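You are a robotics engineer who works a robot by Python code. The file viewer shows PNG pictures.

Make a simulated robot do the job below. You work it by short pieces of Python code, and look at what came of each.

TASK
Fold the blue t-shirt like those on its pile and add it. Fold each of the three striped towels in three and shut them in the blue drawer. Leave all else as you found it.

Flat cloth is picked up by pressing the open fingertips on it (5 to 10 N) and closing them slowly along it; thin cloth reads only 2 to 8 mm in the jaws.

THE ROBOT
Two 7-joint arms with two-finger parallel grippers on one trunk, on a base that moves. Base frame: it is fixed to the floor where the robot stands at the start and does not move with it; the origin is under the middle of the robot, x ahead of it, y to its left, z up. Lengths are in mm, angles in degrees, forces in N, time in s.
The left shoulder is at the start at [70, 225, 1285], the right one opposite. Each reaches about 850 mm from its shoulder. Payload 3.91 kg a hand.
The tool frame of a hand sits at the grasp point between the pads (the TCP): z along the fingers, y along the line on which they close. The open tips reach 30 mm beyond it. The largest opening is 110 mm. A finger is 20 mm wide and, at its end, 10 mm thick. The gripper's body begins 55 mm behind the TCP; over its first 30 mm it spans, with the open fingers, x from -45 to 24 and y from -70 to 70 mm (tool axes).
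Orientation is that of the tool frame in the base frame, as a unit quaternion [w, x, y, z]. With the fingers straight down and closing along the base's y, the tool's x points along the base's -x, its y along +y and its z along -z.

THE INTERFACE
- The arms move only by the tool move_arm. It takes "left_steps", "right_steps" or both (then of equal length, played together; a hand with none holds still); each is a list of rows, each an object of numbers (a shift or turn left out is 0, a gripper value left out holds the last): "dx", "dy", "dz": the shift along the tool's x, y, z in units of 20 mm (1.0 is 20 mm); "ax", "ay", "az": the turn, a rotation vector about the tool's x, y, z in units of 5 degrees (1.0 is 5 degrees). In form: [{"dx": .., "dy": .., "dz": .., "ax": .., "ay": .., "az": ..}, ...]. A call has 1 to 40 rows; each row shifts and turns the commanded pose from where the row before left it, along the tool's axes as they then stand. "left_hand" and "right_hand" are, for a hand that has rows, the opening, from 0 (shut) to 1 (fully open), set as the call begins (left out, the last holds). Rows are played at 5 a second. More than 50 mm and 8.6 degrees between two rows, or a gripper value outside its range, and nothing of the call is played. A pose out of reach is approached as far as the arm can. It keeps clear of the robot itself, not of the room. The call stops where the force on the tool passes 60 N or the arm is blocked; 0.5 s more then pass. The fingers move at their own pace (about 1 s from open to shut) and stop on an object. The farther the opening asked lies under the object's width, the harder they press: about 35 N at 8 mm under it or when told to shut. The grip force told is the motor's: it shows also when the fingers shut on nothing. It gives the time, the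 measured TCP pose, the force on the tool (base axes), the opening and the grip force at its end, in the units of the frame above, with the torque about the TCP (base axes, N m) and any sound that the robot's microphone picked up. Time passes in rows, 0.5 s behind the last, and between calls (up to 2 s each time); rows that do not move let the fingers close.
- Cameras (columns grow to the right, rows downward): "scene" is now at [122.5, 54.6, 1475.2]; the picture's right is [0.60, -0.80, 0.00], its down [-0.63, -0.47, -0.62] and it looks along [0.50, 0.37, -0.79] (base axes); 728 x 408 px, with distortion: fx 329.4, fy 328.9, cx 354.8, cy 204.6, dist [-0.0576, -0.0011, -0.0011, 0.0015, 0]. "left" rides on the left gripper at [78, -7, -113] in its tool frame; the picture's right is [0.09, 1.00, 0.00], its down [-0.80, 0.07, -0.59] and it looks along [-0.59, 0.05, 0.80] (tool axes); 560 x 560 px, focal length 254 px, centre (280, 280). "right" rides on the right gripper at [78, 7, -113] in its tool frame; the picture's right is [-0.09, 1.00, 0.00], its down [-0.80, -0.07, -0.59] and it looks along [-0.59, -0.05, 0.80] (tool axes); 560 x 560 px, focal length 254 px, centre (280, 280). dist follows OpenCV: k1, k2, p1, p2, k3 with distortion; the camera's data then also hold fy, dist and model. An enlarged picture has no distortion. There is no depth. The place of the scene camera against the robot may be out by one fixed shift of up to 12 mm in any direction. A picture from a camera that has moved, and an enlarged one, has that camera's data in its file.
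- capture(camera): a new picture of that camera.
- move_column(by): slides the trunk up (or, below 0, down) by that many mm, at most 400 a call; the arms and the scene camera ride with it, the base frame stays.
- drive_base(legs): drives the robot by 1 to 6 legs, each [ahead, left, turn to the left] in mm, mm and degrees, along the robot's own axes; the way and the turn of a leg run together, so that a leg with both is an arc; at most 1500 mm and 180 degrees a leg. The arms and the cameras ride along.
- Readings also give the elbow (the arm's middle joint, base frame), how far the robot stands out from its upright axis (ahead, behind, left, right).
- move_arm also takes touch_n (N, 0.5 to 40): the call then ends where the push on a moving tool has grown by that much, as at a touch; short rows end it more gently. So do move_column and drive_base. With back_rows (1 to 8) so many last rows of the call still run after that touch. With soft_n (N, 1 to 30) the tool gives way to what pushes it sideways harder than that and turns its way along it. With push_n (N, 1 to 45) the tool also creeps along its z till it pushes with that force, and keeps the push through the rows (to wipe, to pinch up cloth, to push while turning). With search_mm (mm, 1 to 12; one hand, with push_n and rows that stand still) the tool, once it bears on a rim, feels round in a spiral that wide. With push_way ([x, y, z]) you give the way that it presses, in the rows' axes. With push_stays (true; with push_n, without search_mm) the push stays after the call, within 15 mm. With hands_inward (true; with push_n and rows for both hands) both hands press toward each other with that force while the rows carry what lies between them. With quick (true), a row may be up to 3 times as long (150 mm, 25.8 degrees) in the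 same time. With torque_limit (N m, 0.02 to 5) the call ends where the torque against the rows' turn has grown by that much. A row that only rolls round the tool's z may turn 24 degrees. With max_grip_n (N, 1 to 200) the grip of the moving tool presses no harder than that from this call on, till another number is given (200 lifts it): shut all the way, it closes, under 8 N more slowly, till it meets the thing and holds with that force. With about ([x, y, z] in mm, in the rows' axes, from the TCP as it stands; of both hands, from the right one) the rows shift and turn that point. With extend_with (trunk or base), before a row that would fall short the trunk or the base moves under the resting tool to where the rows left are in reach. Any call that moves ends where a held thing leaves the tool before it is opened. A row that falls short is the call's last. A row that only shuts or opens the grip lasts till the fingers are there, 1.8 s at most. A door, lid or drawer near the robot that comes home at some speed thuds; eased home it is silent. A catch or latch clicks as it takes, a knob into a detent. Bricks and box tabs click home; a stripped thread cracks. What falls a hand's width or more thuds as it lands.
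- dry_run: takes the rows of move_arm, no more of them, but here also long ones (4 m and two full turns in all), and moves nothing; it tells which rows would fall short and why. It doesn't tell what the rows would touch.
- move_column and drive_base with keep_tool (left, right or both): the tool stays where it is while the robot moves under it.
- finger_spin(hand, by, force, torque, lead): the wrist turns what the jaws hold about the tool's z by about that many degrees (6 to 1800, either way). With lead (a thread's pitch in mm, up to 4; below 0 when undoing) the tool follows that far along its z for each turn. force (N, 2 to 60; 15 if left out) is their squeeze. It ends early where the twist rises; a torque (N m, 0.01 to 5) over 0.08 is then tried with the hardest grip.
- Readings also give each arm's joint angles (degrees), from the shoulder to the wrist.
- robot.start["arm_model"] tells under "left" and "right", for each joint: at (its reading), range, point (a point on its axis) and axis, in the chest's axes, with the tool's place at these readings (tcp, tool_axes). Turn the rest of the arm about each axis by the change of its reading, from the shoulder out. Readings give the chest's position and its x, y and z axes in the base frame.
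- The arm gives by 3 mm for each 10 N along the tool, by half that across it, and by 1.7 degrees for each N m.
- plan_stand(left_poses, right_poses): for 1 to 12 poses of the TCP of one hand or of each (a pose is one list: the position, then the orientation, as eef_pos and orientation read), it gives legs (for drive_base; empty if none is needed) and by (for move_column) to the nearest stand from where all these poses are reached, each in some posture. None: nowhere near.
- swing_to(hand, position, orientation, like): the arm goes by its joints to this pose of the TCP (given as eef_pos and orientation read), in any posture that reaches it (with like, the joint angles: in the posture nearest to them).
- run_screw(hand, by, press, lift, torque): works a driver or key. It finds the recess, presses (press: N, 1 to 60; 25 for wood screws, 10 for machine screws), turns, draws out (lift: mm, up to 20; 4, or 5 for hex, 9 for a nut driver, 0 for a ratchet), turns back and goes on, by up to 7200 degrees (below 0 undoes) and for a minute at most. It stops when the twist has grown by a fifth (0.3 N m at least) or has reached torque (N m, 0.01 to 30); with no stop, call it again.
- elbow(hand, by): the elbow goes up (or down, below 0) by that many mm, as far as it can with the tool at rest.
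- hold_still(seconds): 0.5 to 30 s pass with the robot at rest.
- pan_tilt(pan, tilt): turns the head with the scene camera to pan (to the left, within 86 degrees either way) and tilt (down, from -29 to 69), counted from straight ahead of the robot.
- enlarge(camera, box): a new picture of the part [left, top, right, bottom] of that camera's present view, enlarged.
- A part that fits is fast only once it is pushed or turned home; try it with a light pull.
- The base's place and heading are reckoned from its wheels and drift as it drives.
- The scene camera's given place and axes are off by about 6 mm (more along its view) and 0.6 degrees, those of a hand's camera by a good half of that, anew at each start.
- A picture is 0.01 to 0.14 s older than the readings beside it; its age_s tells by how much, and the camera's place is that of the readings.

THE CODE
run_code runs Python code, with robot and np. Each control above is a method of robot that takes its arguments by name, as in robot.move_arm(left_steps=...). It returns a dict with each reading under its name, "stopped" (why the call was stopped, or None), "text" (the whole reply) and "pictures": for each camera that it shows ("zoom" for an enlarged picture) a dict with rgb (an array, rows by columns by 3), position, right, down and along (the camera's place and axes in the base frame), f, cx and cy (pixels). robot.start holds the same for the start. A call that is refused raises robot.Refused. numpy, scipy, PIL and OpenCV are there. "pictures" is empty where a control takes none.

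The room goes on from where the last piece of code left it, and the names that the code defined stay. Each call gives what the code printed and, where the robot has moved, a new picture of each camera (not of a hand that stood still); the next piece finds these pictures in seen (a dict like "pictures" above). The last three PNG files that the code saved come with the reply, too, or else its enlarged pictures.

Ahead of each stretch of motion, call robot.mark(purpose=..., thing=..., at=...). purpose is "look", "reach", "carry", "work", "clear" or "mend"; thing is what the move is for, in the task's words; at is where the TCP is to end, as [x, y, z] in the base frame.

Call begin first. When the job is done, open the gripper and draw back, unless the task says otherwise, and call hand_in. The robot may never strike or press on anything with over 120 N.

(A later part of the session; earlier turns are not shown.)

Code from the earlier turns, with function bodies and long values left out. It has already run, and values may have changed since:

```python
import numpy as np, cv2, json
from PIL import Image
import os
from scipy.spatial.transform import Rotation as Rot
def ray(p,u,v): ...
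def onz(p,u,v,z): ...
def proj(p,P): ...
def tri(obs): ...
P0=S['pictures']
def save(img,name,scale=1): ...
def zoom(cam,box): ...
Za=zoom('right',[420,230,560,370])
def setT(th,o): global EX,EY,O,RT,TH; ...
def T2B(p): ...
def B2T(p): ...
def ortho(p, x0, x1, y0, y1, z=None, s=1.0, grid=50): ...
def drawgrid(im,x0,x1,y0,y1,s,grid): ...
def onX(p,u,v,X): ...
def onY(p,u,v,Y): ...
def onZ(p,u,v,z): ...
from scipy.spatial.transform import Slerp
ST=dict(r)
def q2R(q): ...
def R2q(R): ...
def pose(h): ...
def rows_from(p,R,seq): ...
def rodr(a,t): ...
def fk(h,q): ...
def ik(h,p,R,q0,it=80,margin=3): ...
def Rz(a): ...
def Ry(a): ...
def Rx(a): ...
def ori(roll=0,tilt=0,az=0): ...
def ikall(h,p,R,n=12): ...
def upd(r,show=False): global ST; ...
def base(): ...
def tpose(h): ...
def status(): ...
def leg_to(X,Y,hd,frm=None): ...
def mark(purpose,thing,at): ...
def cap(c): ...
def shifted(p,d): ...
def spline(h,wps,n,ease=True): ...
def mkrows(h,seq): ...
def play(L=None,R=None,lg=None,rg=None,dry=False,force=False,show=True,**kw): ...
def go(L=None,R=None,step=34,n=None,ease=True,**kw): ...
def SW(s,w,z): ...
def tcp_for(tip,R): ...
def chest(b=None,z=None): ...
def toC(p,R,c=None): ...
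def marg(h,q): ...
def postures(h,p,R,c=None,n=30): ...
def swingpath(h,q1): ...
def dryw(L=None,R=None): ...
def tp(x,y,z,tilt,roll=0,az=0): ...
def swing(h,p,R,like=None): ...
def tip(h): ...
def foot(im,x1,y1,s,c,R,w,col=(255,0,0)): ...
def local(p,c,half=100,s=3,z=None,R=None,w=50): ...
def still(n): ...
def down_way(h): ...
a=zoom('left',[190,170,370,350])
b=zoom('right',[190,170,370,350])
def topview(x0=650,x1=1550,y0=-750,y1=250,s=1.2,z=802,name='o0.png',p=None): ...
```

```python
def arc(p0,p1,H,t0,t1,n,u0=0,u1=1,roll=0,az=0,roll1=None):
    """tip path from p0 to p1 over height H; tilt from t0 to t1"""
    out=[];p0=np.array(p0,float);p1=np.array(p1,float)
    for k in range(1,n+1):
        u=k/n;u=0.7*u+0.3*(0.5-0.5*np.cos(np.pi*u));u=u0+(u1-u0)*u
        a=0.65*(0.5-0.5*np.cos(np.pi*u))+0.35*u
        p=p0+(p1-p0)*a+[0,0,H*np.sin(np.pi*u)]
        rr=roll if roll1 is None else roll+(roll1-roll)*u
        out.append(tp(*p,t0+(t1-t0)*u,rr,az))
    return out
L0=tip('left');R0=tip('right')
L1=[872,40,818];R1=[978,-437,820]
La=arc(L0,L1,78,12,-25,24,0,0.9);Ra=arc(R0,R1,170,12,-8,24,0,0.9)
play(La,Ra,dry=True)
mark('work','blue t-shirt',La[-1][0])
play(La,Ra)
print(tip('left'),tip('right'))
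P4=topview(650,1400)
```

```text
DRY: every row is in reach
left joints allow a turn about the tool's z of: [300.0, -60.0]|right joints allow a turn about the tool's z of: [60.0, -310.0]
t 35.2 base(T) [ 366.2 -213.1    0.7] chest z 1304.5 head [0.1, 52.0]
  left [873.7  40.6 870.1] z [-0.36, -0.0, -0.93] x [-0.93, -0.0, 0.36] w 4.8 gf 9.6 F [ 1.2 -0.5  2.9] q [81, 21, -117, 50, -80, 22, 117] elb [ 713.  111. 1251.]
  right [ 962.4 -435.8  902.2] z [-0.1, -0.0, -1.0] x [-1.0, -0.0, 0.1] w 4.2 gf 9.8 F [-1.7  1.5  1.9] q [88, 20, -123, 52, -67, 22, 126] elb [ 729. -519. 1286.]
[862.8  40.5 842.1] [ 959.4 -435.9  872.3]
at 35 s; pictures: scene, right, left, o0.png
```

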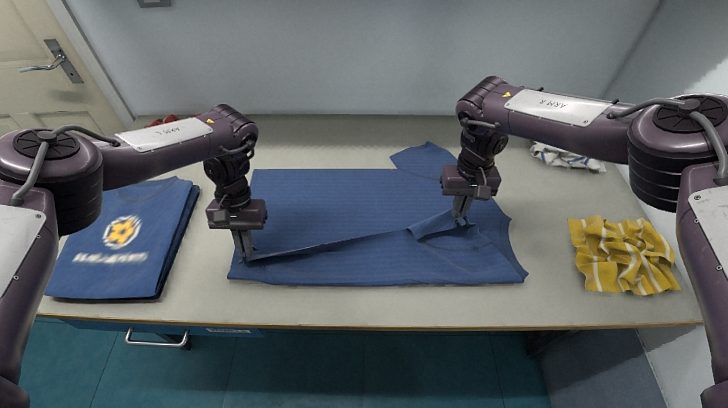

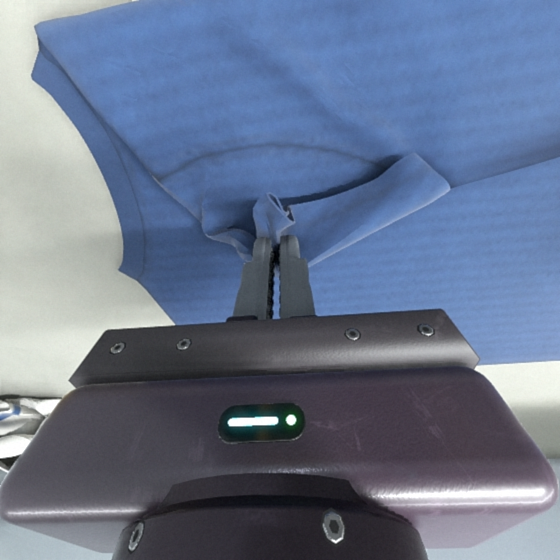

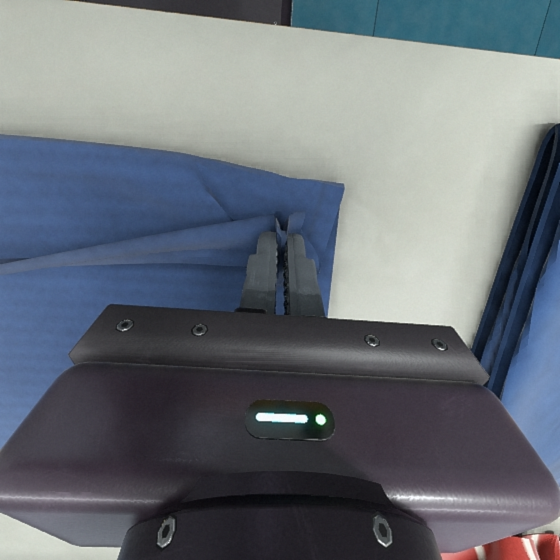

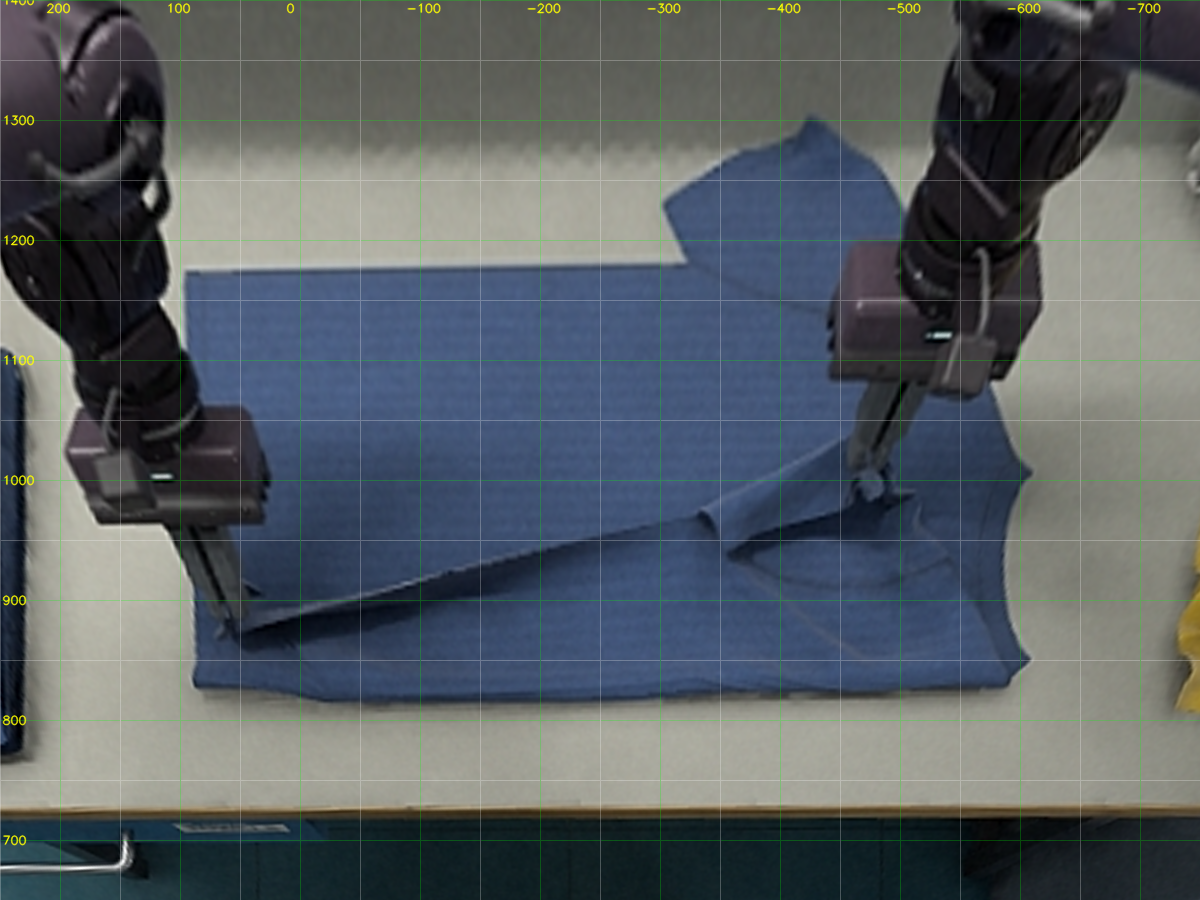

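```python
mark('mend','blue t-shirt',tp(742,38,860,-5)[0])
go([tp(805,39,878,-15),tp(742,38,860,-8)],[tp(850,-436,955,-8),tp(742,-436,962,-5)],n=12)
P4=topview(650,1400)
```

```text
left joints allow a turn about the tool's z of: [320.0, -30.0]|right joints allow a turn about the tool's z of: [20.0, -330.0]
t 38.3 base(T) [ 366.2 -213.1    0.7] chest z 1303.7 head [0.1, 52.0]
  left [745.   37.9 889.5] z [-0.14, -0.0, -0.99] x [-0.99, -0.0, 0.14] w 4.8 gf 9.4 F [ 0.6 -0.5  2. ] q [89, 52, -119, 107, -66, -3, 143] elb [ 630.  241. 1290.]
  right [ 744.6 -435.9  991.6] z [-0.1, -0.0, -1.0] x [-1.0, 0.0, 0.1] w 4.2 gf 9.5 F [-0.3  0.2  1.4] q [106, 55, -119, 121, -74, 5, 155] elb [ 627. -669. 1345.]
at 39 s; pictures: scene, right, left, o0.png
```

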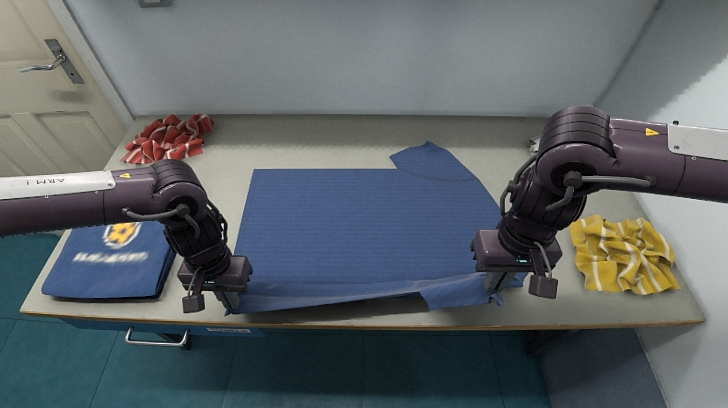

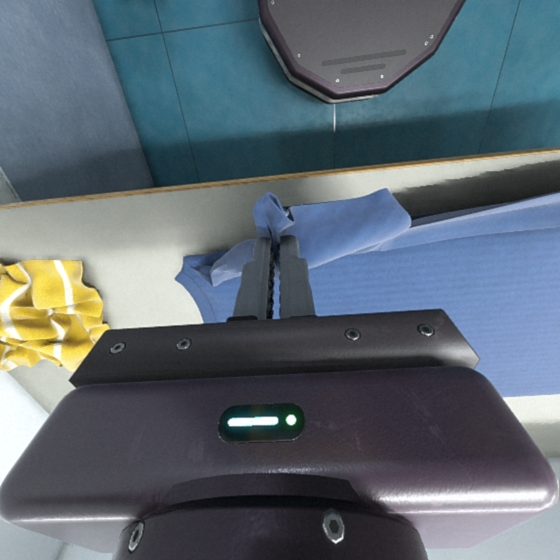

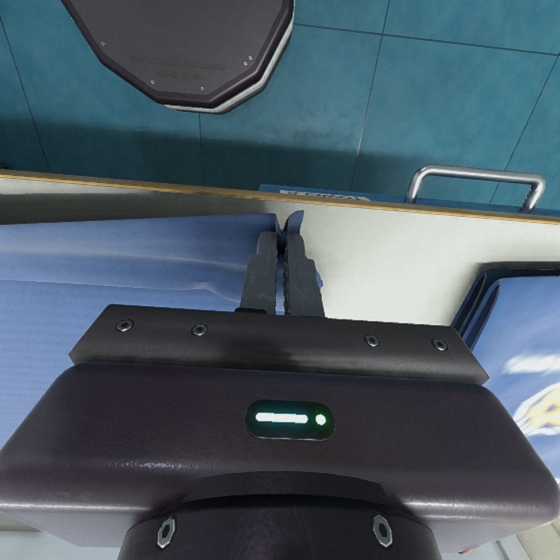

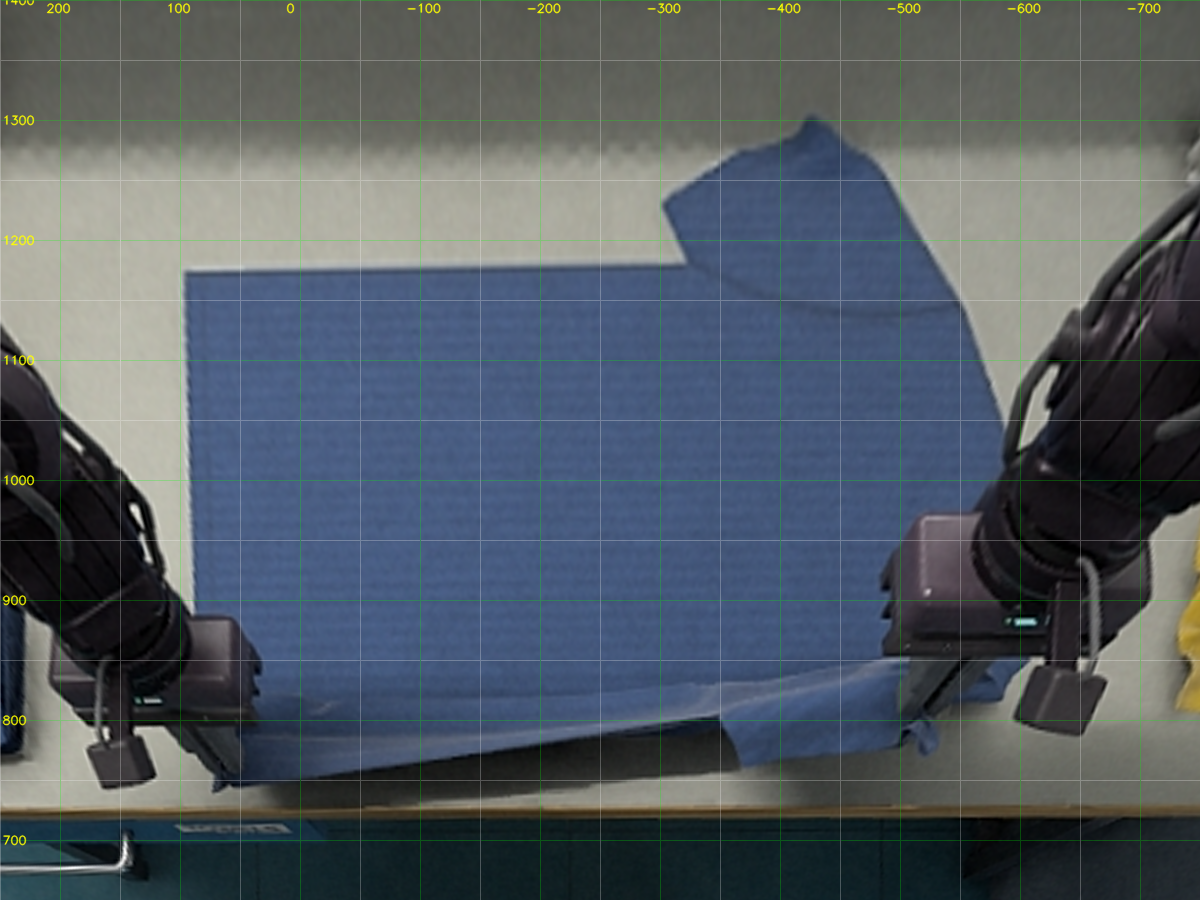

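```python
mark('mend','blue t-shirt',tp(705,38,835,0)[0])
go([tp(703,38,832,0)],[tp(668,-436,905,0)],n=5)
a=zoom('scene',[190,220,560,400]);save(a['rgb'],'z.png')
```

```text
left joints allow a turn about the tool's z of: [320.0, -30.0]|right joints allow a turn about the tool's z of: [10.0, -330.0]
t 40.8 base(T) [ 366.1 -213.1    0.7] chest z 1304.2 head [0.1, 52.0]
  left [704.1  38.  861.5] z [0.0, 0.0, -1.0] x [-1.0, -0.0, 0.0] w 4.8 gf 9.4 F [ 1.7 -0.5  2.2] q [84, 58, -122, 117, -57, -19, 143] elb [ 599.  262. 1276.]
  right [ 667.3 -435.6  935.6] z [0.01, 0.0, -1.0] x [-1.0, -0.0, -0.01] w 4.2 gf 9.7 F [1.3 0.5 1.3] q [96, 63, -123, 134, -67, -18, 158] elb [ 597. -693. 1309.]
at 41 s; pictures: scene, right, left, z.png
```

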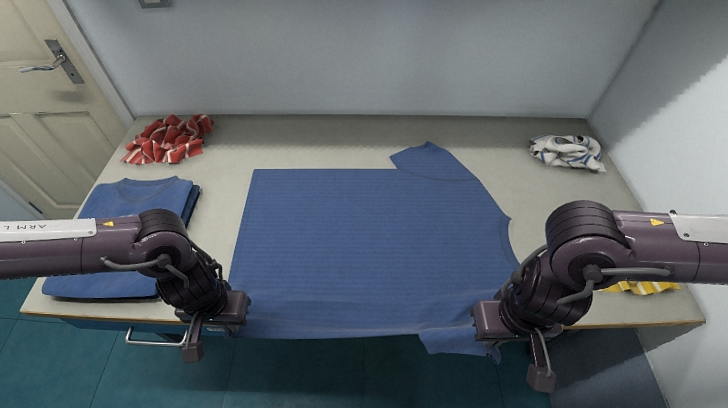

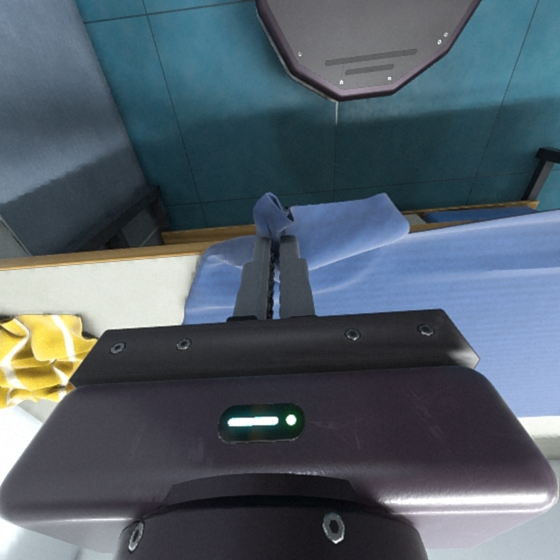

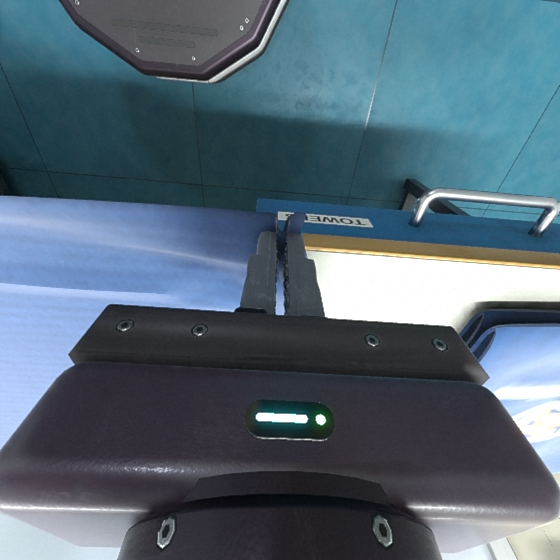

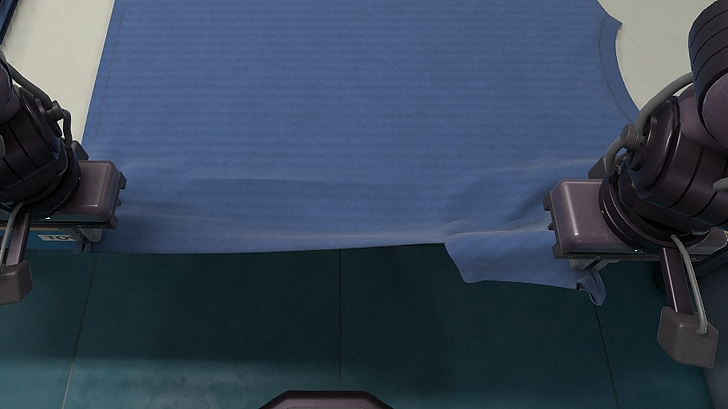

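```python
def poly(h,pts,n,ease=0.4):
    """pts: list of (tip xyz, R) ; linear legs with given fractions f in 0..1"""
    p,R=tpose(h);P=np.array([tip(h)]+[np.array(q[1],float) for q in pts]);f=np.array([0]+[q[0] for q in pts],float)
    sl=Slerp(f,Rot.from_matrix(np.array([R]+[q[2] for q in pts])))
    out=[]
    for k in range(1,n+1):
        u=k/n;u=min(1,(1-ease)*u+ease*(0.5-0.5*np.cos(np.pi*u)))
        t=np.array([np.interp(u,f,P[:,i]) for i in range(3)]);Rk=sl(u).as_matrix();out.append((tcp_for(t,Rk),Rk))
    return out
La=poly('left',[(0.33,[758,38,868],ori(0,-8)),(0.42,[775,38,870],ori(0,-12)),(1,[830,40,820],ori(0,-35))],18)
Ra=poly('right',[(0.33,[755,-436,972],ori(0,-4)),(0.42,[790,-436,975],ori(0,-6)),(1,[942,-437,826],ori(0,-14))],18)
play(La,Ra,dry=True)
mark('work','blue t-shirt',La[-1][0])
play(La,Ra)
P4=topview(650,1400)
```

```text
DRY: left hand would fall short: row 18 (row 18: joint 3, 5 at its end (1 is at the shoulder); short by 6.0 mm and 2.0 degrees; another posture of the arm reaches the last pose; with extend_with the robot looks for a place from which the rows are in reach)
DRY: left hand would fall short: row 18 (row 18: joint 3, 5 at its end (1 is at the shoulder); short by 6.0 mm and 2.0 degrees; another posture of the arm reaches the last pose; with extend_with the robot looks for a place from which the rows are in reach)
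Traceback (most recent call last):
  File "code27", line 15, in <module>
    play(La,Ra)
    ~~~~^^^^^^^
  File "code13", line 26, in play
    if not dry: raise RuntimeError('not in reach')
                ^^^^^^^^^^^^^^^^^^^^^^^^^^^^^^^^^^
RuntimeError: not in reach
at 41 s; pictures: scene
```

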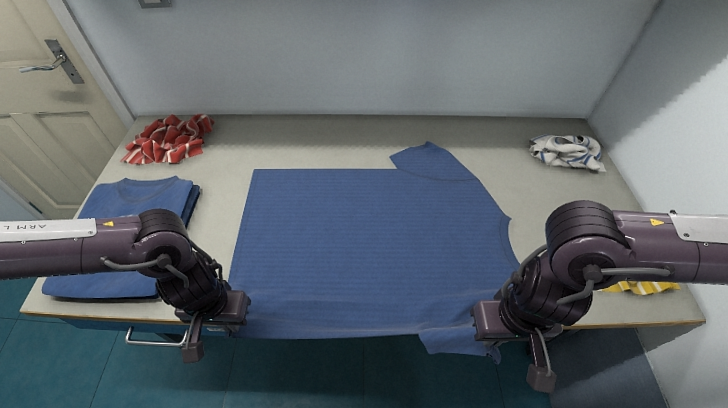

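```python
La=poly('left',[(0.33,[758,38,868],ori(0,-8)),(0.42,[775,38,870],ori(0,-12)),(1,[830,40,820],ori(0,-29))],18)
mark('work','blue t-shirt',La[-1][0])
play(La,Ra)
P4=topview(650,1400)
```

```text
left joints allow a turn about the tool's z of: [300.0, -60.0]|right joints allow a turn about the tool's z of: [60.0, -300.0]
t 45.9 base(T) [ 366.1 -213.1    0.7] chest z 1304.7 head [0.1, 52.0]
  left [845.2  39.6 846.3] z [-0.48, 0.0, -0.88] x [-0.88, 0.0, 0.48] w 4.8 gf 10.3 F [1.1 0.  3.4] q [80, 14, -130, 44, -78, 37, 116] elb [ 719.   77. 1239.]
  right [ 953.1 -436.8  853.3] z [-0.24, -0.0, -0.97] x [-0.97, 0.0, 0.24] w 4.2 gf 9.5 F [-2.7  1.3  1.8] q [78, 4, -138, 24, -67, 44, 120] elb [ 731. -441. 1228.]
at 46 s; pictures: scene, right, left, o0.png
```

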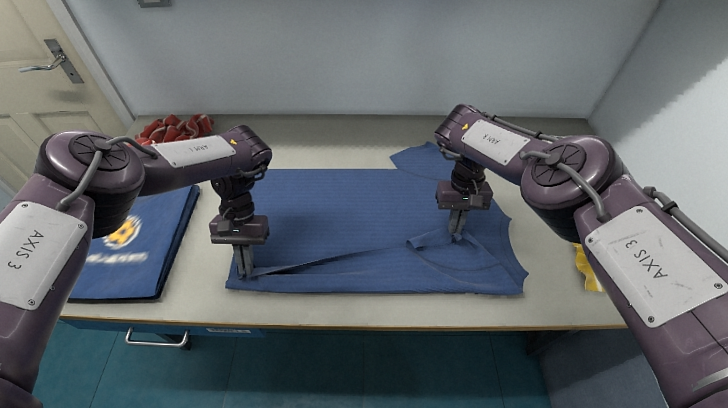

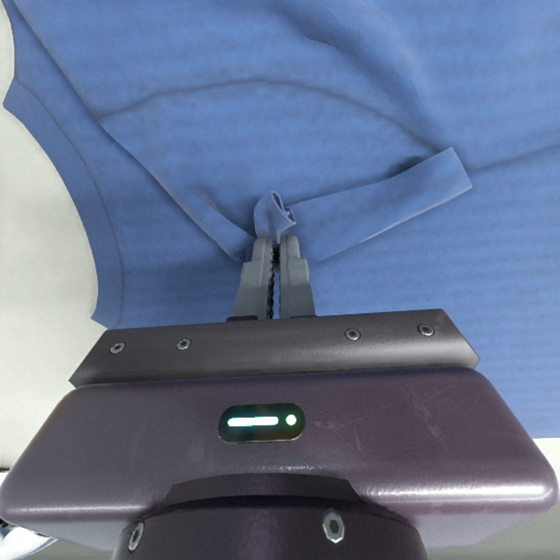

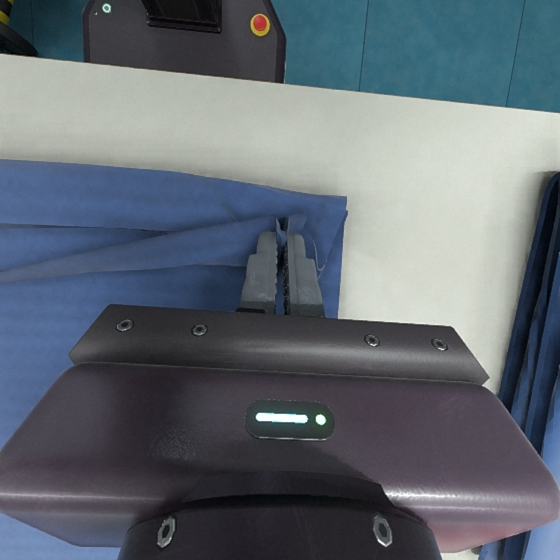

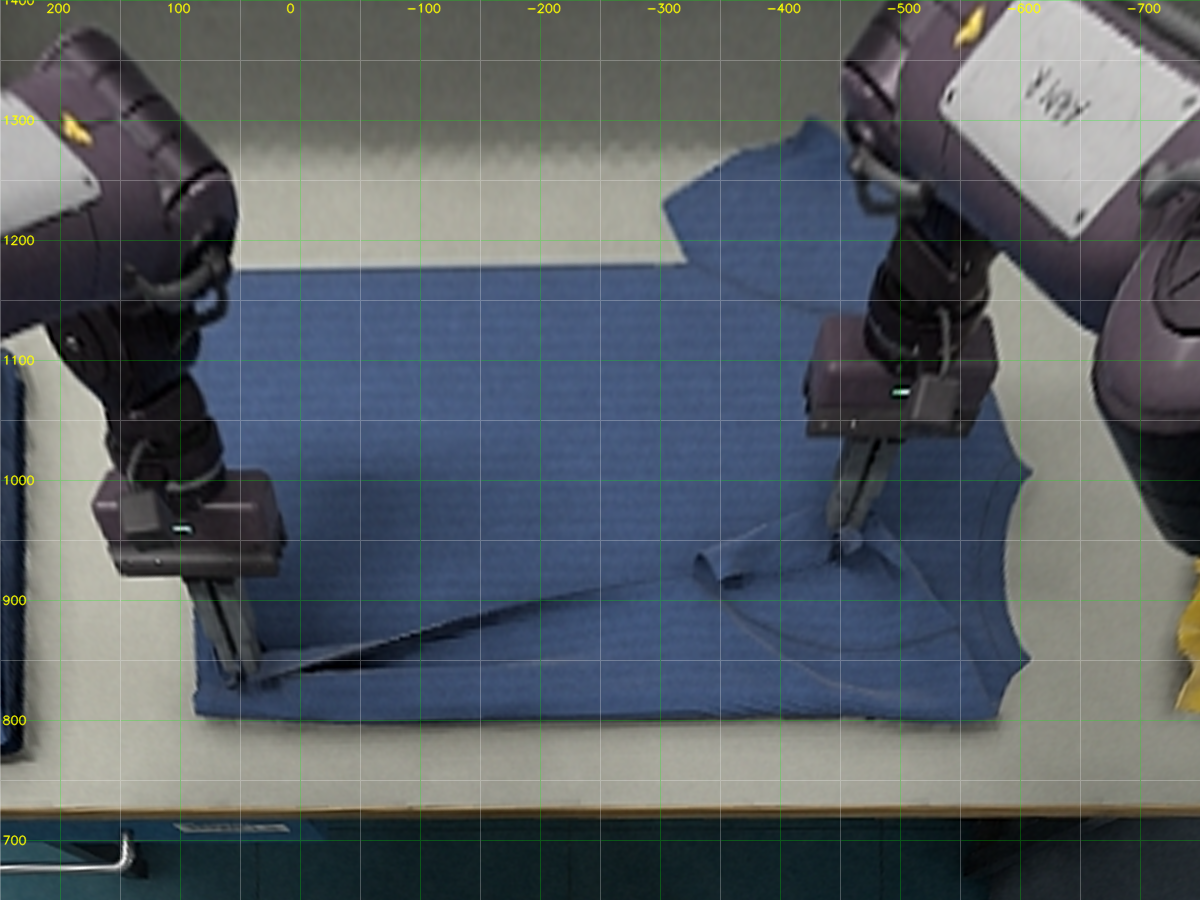

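```python
mark('work','blue t-shirt',tp(860,44,818,-29)[0])
go([tp(862,46,817,-29)],[tp(955,-440,819,-10)],n=3)
mark('clear','blue t-shirt',tp(915,50,880,-10)[0])
La=poly('left',[(0.45,[888,50,818],ori(0,-26)),(0.65,[908,52,826],ori(0,-20)),(1,[915,55,890],ori(0,-8))],9,0)
Ra=poly('right',[(0.45,[978,-442,820],ori(0,-3)),(0.65,[995,-442,828],ori(0,2)),(1,[1000,-442,890],ori(0,5))],9,0)
play(La,Ra,lg=0.35,rg=0.35)
P4=topview(650,1400)
```

```text
DRY: left hand would fall short: row 3 (row 3: joint 3 at its end (1 is at the shoulder); short by 9.0 mm and 0.0 degrees; another posture of the arm reaches the last pose; with extend_with the robot looks for a place from which the rows are in reach)
Traceback (most recent call last):
  File "code29", line 3, in <module>
    go([tp(862,46,817,-29)],[tp(955,-440,819,-10)],n=3)
    ~~^^^^^^^^^^^^^^^^^^^^^^^^^^^^^^^^^^^^^^^^^^^^^^^^^
  File "code13", line 35, in go
    return play(spline('left',L,n,ease) if L is not None else None,spline('right',R,n,ease) if R is not None else None,**kw)
  File "code13", line 26, in play
    if not dry: raise RuntimeError('not in reach')
                ^^^^^^^^^^^^^^^^^^^^^^^^^^^^^^^^^^
RuntimeError: not in reach
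at 46 s; pictures: scene
```

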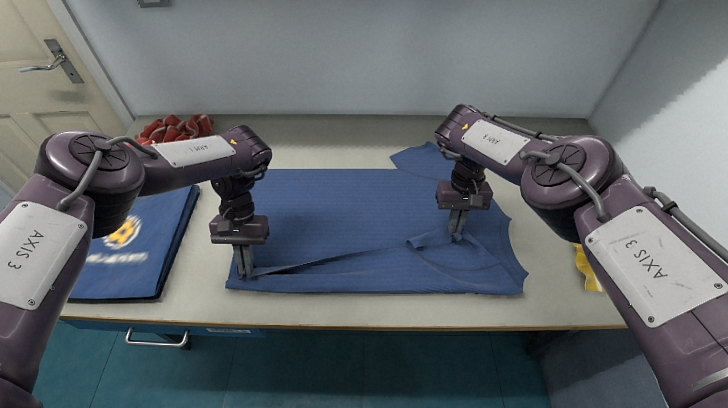

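```python
mark('work','blue t-shirt',tp(860,44,818,-22)[0])
go([tp(862,46,817,-22)],[tp(955,-440,819,-8)],n=3)
mark('clear','blue t-shirt',tp(915,50,880,-10)[0])
La=poly('left',[(0.45,[888,50,818],ori(0,-16)),(0.65,[908,52,826],ori(0,-10)),(1,[915,55,890],ori(0,0))],9,0)
Ra=poly('right',[(0.45,[978,-442,820],ori(0,-1)),(0.65,[995,-442,828],ori(0,4)),(1,[1000,-442,890],ori(0,5))],9,0)
play(La,Ra,lg=0.35,rg=0.35)
P4=topview(650,1400)
```

```text
left joints allow a turn about the tool's z of: [300.0, -60.0]|right joints allow a turn about the tool's z of: [70.0, -310.0]
t 47.7 base(T) [ 366.2 -213.1    0.7] chest z 1304.7 head [0.1, 52.0]
  left [872.8  45.7 845.2] z [-0.38, -0.0, -0.93] x [-0.93, 0.0, 0.38] w 4.8 gf 9.9 F [ 0.4 -1.8  2.5] q [80, 17, -127, 46, -74, 31, 118] elb [ 718.   91. 1245.]
  right [ 956.  -441.   849.7] z [-0.14, 0.0, -0.99] x [-0.99, -0.0, 0.14] w 4.2 gf 9.3 F [-1.2  1.8  1.5] q [80, 15, -124, 39, -65, 25, 122] elb [ 729. -493. 1245.]
left joints allow a turn about the tool's z of: [310.0, -50.0]|right joints allow a turn about the tool's z of: [60.0, -310.0]
t 50.6 base(T) [ 366.1 -213.1    0.7] chest z 1304.2 head [0.1, 52.0]
  left [914.7  55.3 920.3] z [0.0, 0.0, -1.0] x [-1.0, 0.0, -0.0] w 38.9 gf 0.0 F [ 0.2 -1.4  1.7] q [93, 37, -119, 77, -64, 8, 130] elb [ 682.  183. 1308.]
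  right [ 996.2 -442.6  920.2] z [0.08, -0.0, -1.0] x [-1.0, 0.01, -0.08] w 38.2 gf 0.1 F [ 0.3  0.3 -0.7] q [89, 26, -116, 57, -62, 10, 126] elb [ 720. -546. 1291.]
at 51 s; pictures: scene, right, left, o0.png
```

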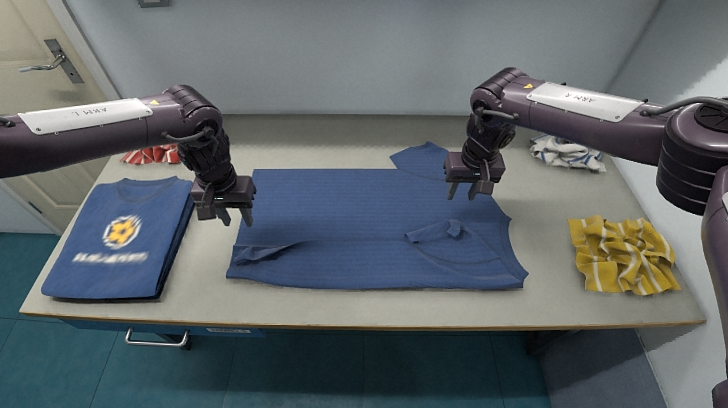

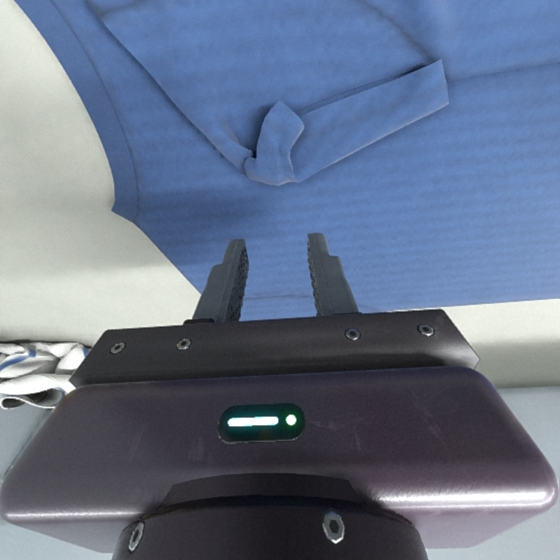

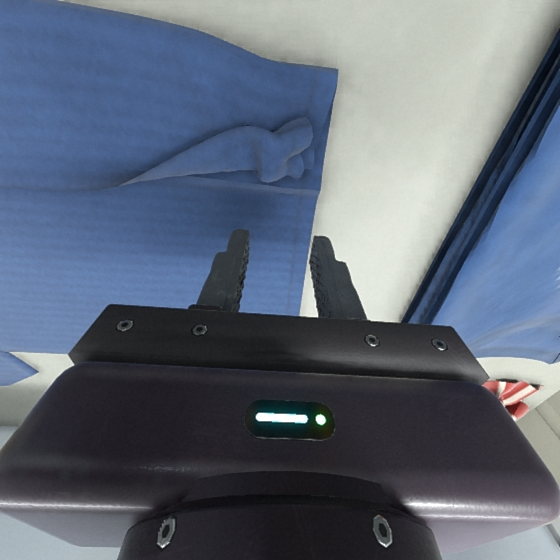

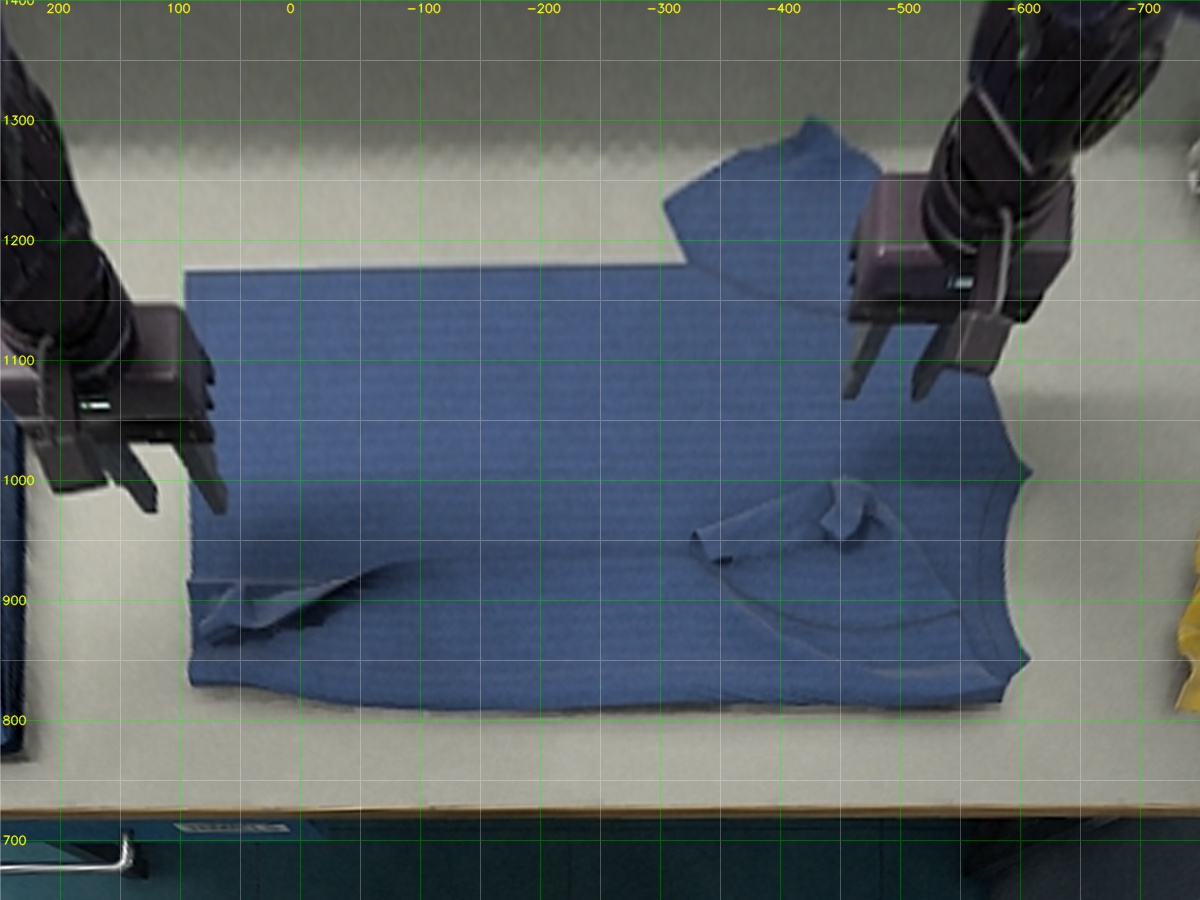

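```python
fs=sorted(os.listdir('.'));print(fs)
im=Image.open([f for f in fs if 'right' in f][-1]);print(im.info)
```

```text
['.link', '.mark', '.new', '.shown', 'now.json', 'o0.png', 'o1.png', 'pics', 'printed.txt', 'z.png', 'z1.png', 'z2.png']
Traceback (most recent call last):
  File "code31", line 3, in <module>
    im=Image.open([f for f in fs if 'right' in f][-1]);print(im.info)
                  ~~~~~~~~~~~~~~~~~~~~~~~~~~~~~~~^^^^
IndexError: list index out of range
at 51 s; pictures: none, as the robot has not moved
```

```python
fs=sorted(os.listdir('pics'));print(fs)
im=Image.open('pics/'+[f for f in fs if 'right' in f][-1]);print(im.info)
```

```text
['000_left.json', '000_left.png', '000_right.json', '000_right.png', '000_scene.json', '000_scene.png', '001_left.json', '001_left.png', '001_right.json', '001_right.png', '001_scene.json', '001_scene.png', '002_zoom.json', '002_zoom.png', '003_zoom.json', '003_zoom.png', '005_scene.json', '005_scene.png', '006_left.json', '006_left.png', '006_right.json', '006_right.png', '006_scene.json', '006_scene.png', '007_zoom.json', '007_zoom.png', '008_zoom.json', '008_zoom.png', '009_zoom.json', '009_zoom.png', '010_zoom.json', '010_zoom.png', '012_scene.json', '012_scene.png', '013_zoom.json', '013_zoom.png', '014_left.json', '014_left.png', '014_right.json', '014_right.png', '014_scene.json', '014_scene.png', '019_left.json', '019_left.png', '019_right.json', '019_right.png', '019_scene.json', '019_scene.png', '023_scene.json', '023_scene.png', '024_left.json', '024_left.png', '024_right.json', '024_right.png', '024_scene.json', '024_scene.png', '025_right.json', '025_right.png', '026_left.json', '026_left.png', '027_zoom.json', '027_zoom.png', '028_zoom.json', '028_zoom.png', '031_left.json', '031_left.png', '031_right.json',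 '031_right.png', '031_scene.json', '031_scene.png', '034_left.json', '034_left.png', '034_right.json', '034_right.png', '034_scene.json', '034_scene.png', '037_left.json', '037_left.png', '037_right.json', '037_right.png', '037_scene.json', '037_scene.png', '042_left.json', '042_left.png', '042_right.json', '042_right.png', '042_scene.json', '042_scene.png', '045_left.json', '045_left.png', '045_right.json', '045_right.png', '045_scene.json', '045_scene.png', '047_zoom.json', '047_zoom.png', '048_zoom.json', '048_zoom.png', '049_left.json', '049_left.png', '049_right.json', '049_right.png', '049_scene.json', '049_scene.png', '050_scene.json', '050_scene.png', '053_scene.json', '053_scene.png', '054_left.json', '054_left.png', '054_right.json', '054_right.png', '054_scene.json', '054_scene.png', '058_scene.json', '058_scene.png', '059_left.json', '059_left.png', '059_right.json', '059_right.png', '059_scene.json', '059_scene.png', '062_scene.json', '062_scene.png', '063_left.json', '063_left.png', '063_right.json', '063_right.png', '063_scene.json', '063_scene.png', '066_zoom.json', '066_zoom.png', '067_left.json', '067_left.png', '067_right.json', '067_right.png', '067_scene.json', '067_scene.png', '070_left.json', '070_left.png', '070_right.json', '070_right.png', '070_scene.json', '070_scene.png', '073_scene.json', '073_scene.png', '074_left.json', '074_left.png', '074_right.json', '074_right.png', '074_scene.json', '074_scene.png', '076_left.json', '076_left.png', '076_right.json', '076_right.png', '076_scene.json', '076_scene.png', '081_scene.json', '081_scene.png', '082_left.json', '082_left.png', '082_right.json', '082_right.png', '082_scene.json', '082_scene.png']
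{}
at 51 s; pictures: none, as the robot has not moved
```

```python
def load(n):
    d=json.load(open('pics/'+n+'.json'));d={k:(np.array(v) if isinstance(v,list) else v) for k,v in d.items()};d['rgb']=np.array(Image.open('pics/'+n+'.png').convert('RGB'));return d
def tri2(obs):
    A=[];b=[]
    for p,u,v in obs:
        o,d=ray(p,u,v);o=B2T(o);d=d@RT;n=np.array([d[2],-d[0]]);n/=np.linalg.norm(n);A.append(n);b.append(n@o[[0,2]])
    x=np.linalg.lstsq(np.array(A),np.array(b),rcond=None)[0];return x,np.array(A)@x-b
r37=load('037_right');r49=load('049_right');l24=load('024_left');l31=load('031_left');l74=load('074_left')
print('low',tri2([(r37,300,150),(r49,300,207),(l24,250,253),(l31,100,231)]))
print('mid',tri2([(r49,170,268),(l24,40,291),(l31,40,279)]))
for z in(200,250,300):print(z,onZ(l74,185,31,z)-[366,-213,0],onZ(l74,260,25,z)-[366,-213,0])
```

```text
low (array([693.8, 715.7]), array([ 26.4,  86.9, -51.9, -59.4]))
mid (array([  41.4, 1445.7]), array([  5.6, -19.1,  13.6]))
200 [-90.6 -17.4 200. ] [-127.   182.8  200. ]
250 [-55.1  -0.6 250. ] [-89.2 186.8 250. ]
300 [-19.6  16.1 300. ] [-51.4 190.8 300. ]
at 51 s; pictures: none, as the robot has not moved
```

```python
for n in('034_right','037_right','049_right','054_right','024_left','031_left'):
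    p=load(n);print(n,B2T(p['position']))
save(np.vstack([np.hstack([load(n)['rgb'][:400] for n in('037_right','054_right')]),np.hstack([load(n)['rgb'][:400] for n in('024_left','031_left')])]),'z.png',1.3)
```

```text
034_right [ 662.8 -174.9  979.3]
037_right [ 663.2 -175.  1058.3]
049_right [ 651.7 -474.1  922.6]
054_right [ 484.4 -429.1  938.1]
024_left [528.9 152.1 891.3]
031_left [528.9 152.1 891.3]
at 51 s; pictures: z.png
```

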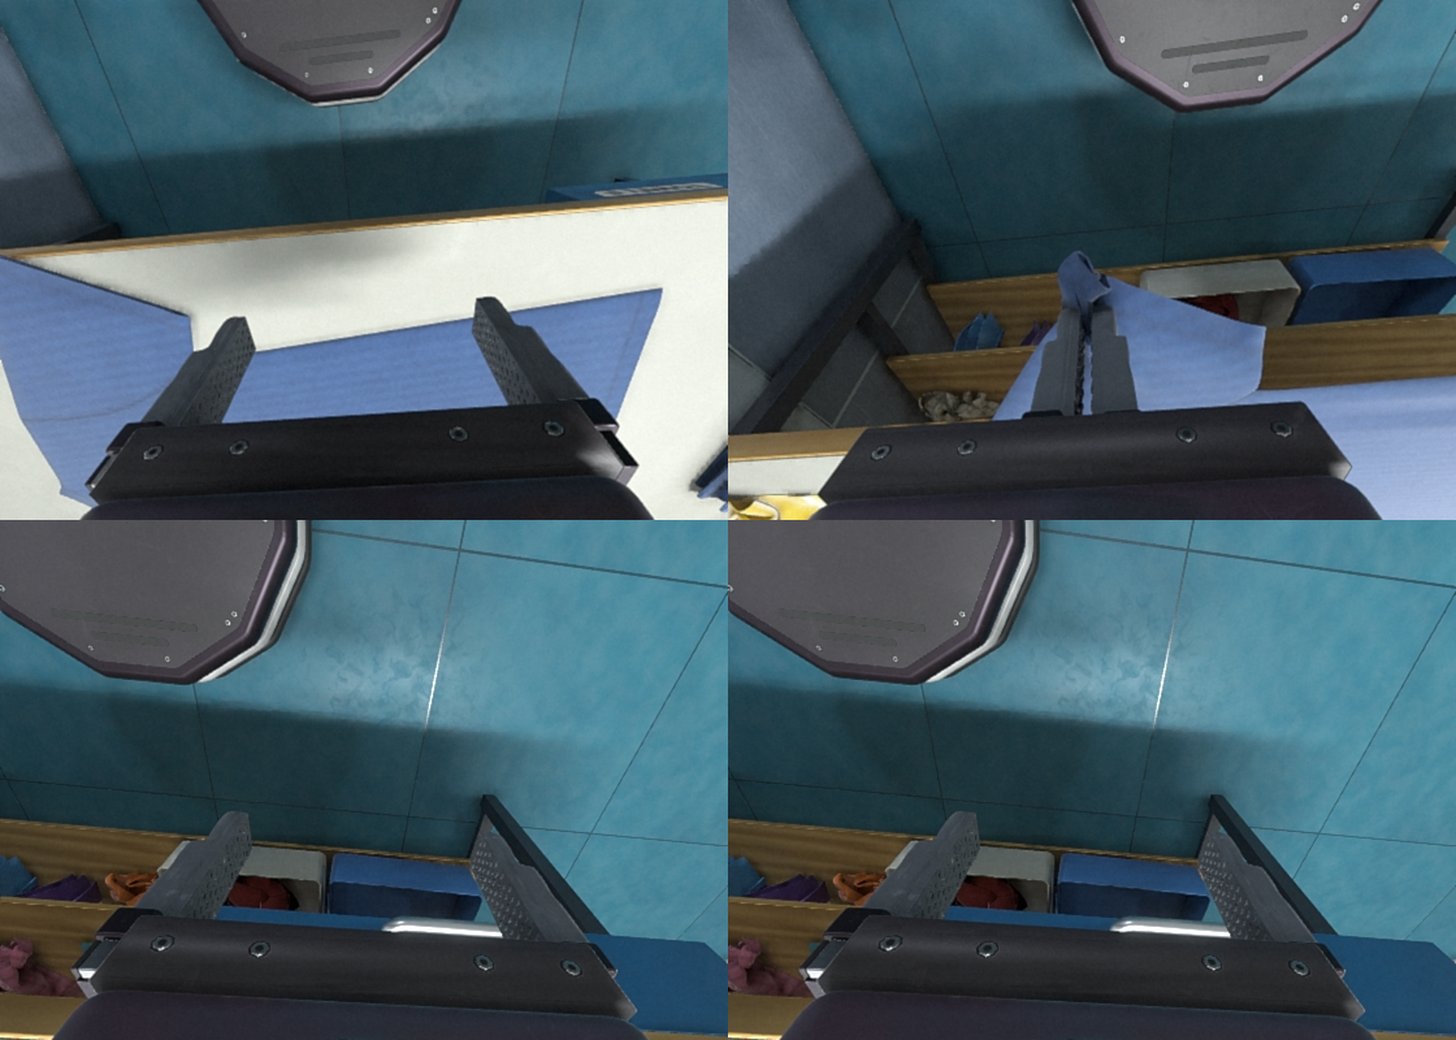

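```python
r49=load('049_right');r54=load('054_right');l24=load('024_left');pr0=shifted(P0['right'],[-10,10,0])
print('low',tri2([(r49,300,149),(r54,300,207),(l24,40,234),(pr0,400,250)]))
print('mid',tri2([(r54,170,269),(l24,40,291),(shifted(Za,[-10,10,0]),300,180)]))
print('leg',onZ(l24,373,212,0),onZ(r54,145,168,0),onZ(r49,108,72,0))
```

```text
low (array([1097.6,  -54.4]), array([-0. ,  7.8, -5.9, -1.8]))
mid (array([1100.8,  280.2]), array([ 4.9, -4.2, -0.7]))
leg [840.4 523.1   0. ] [ 856.3 -941.4    0. ] [ 864.3 -932.7   -0. ]
at 51 s; pictures: none, as the robot has not moved
```

```python
mark('reach','blue t-shirt',[1170,55,920])
upd(robot.drive_base(legs=[leg_to(622,-200,0.5)]),True)
upd(robot.pan_tilt(pan=0,tilt=60))
P4=topview(750,1400)
save(np.hstack([local(cap('left'),[1150,60],z=802),local(cap('right'),[1240,-430],z=802)]),'z.png')
```

```text
t 53.5 base(T) [ 621.5 -201.1    0.8] chest z 1304.2 head [0.1, 52.0]
  left [1169.9   68.9  919.4] z [0.0, 0.0, -1.0] x [-1.0, 0.0, -0.0] w 38.9 gf 0.0 F [2.2 1.  2. ] q [93, 37, -119, 77, -64, 8, 130] elb [ 937.  197. 1308.]
  right [1250.7 -428.8  919.3] z [0.08, -0.0, -1.0] x [-1.0, 0.01, -0.08] w 38.2 gf 0.0 F [-0.8  0.3  1.3] q [89, 25, -116, 57, -62, 10, 126] elb [ 974. -531. 1291.]
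at 55 s; pictures: scene, right, left, o0.png, z.png
```

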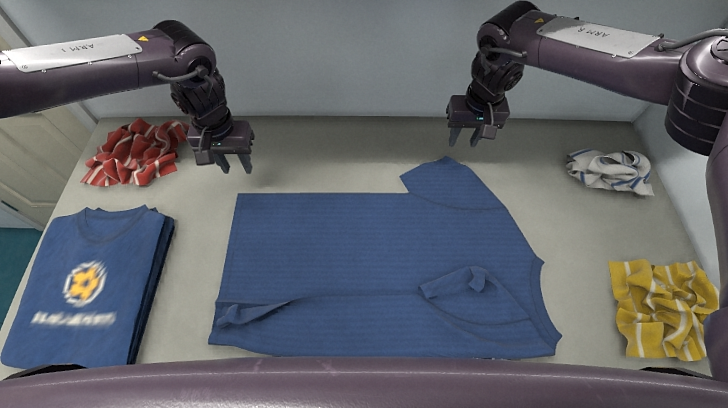

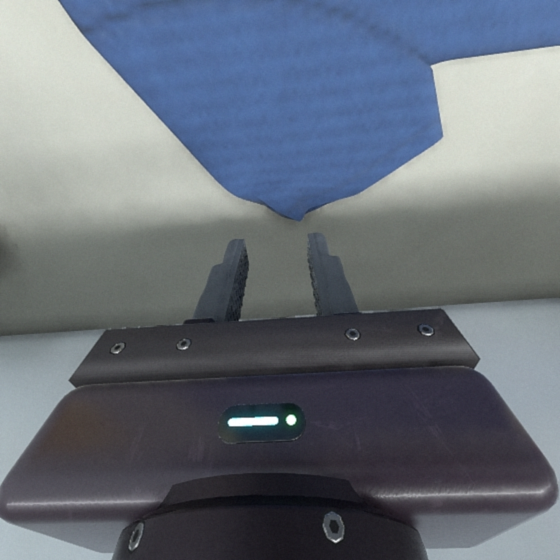

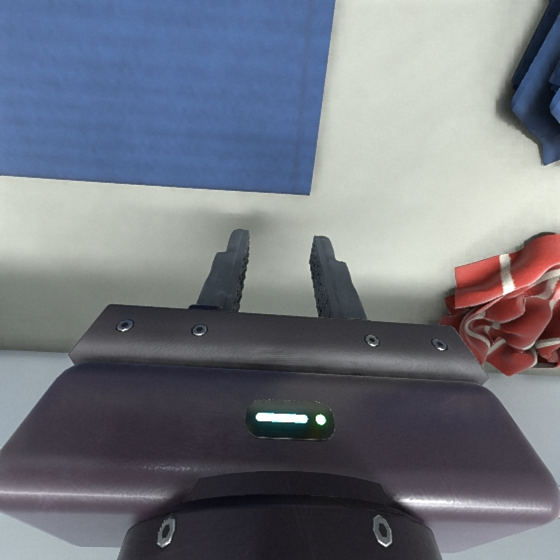

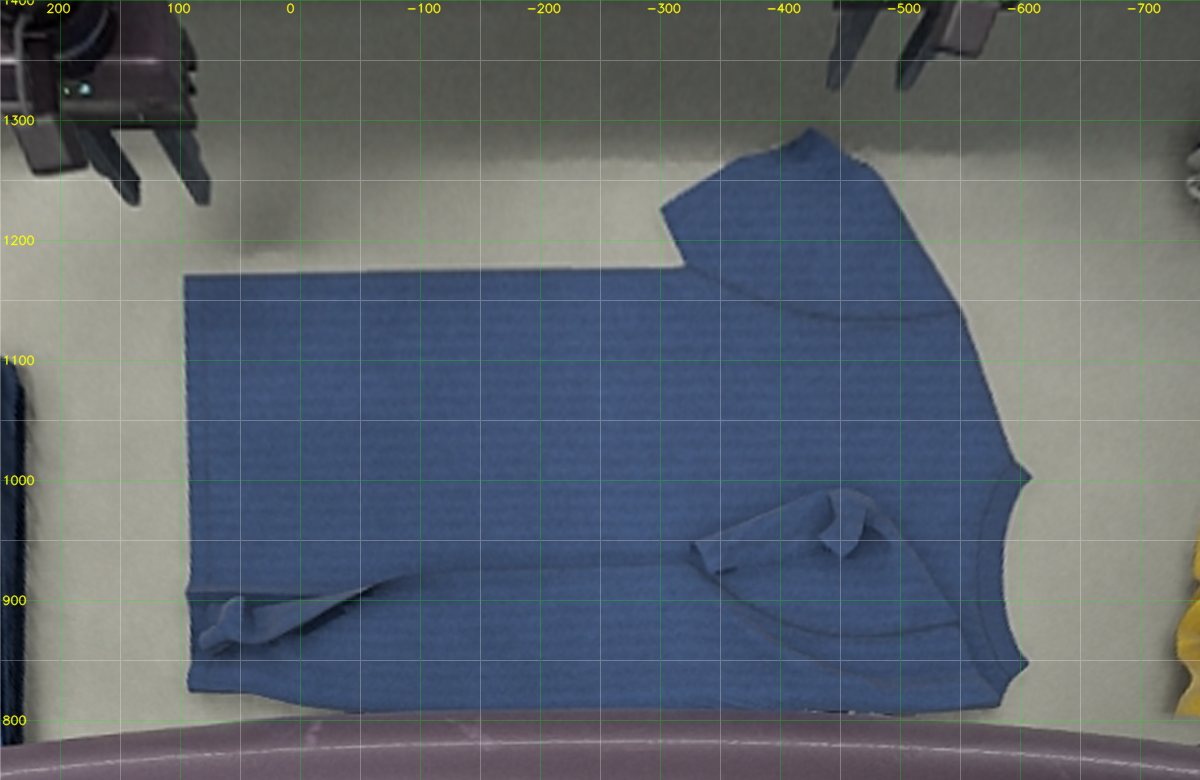

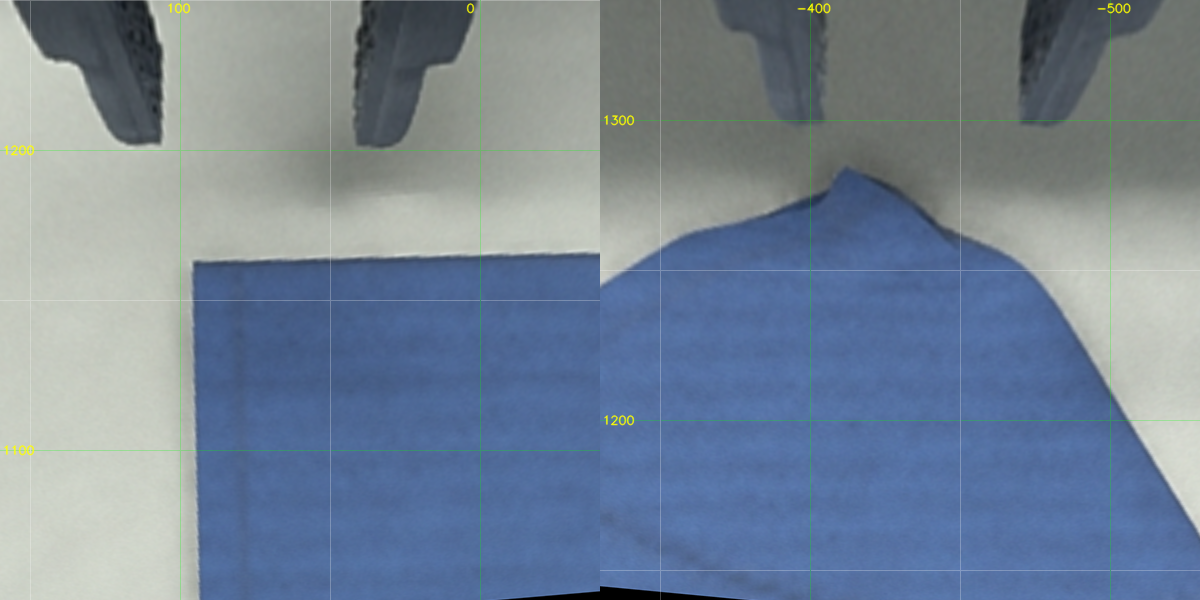

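```python
SC_OFF=np.array([-7.,0,0])
def corr(p,cam):
    q=dict(p)
    if cam=='right': q['position']=np.array(p['position'])-3.1*np.array(p['down'])+1.2*np.array(p['right'])
    if cam=='scene': q['position']=np.array(p['position'])+Rz(ST['robot x, y, heading'][2])@SC_OFF
    return q
def cap(c): return corr(robot.capture(camera=c)['pictures'][c],c)
def zoom(cam,box): return corr(robot.enlarge(camera=cam,box=box)['pictures']['zoom'],cam)
pS,pR,pL=cap('scene'),cap('right'),cap('left')
print(onZ(pR,442,137,802),onZ(pS,399.5,177,802))
print(onZ(pR,432,66,802),onZ(pS,409,193,802))
print(onZ(pL,309,195,802),onZ(pS,238,193,802))
print(B2T(tri([(pR,301,221),(pS,446,156)])[0]))
```

```text
[1219.1 -295.6  802. ] [1216.1 -301.4  802. ]
[1174.3 -316.2  802. ] [1169.3 -322.   802. ]
[1162.9   95.7  802. ] [1163.3   95.5  802. ]
[1256.8 -412.2  841.4]
at 55 s; pictures: none, as the robot has not moved
```

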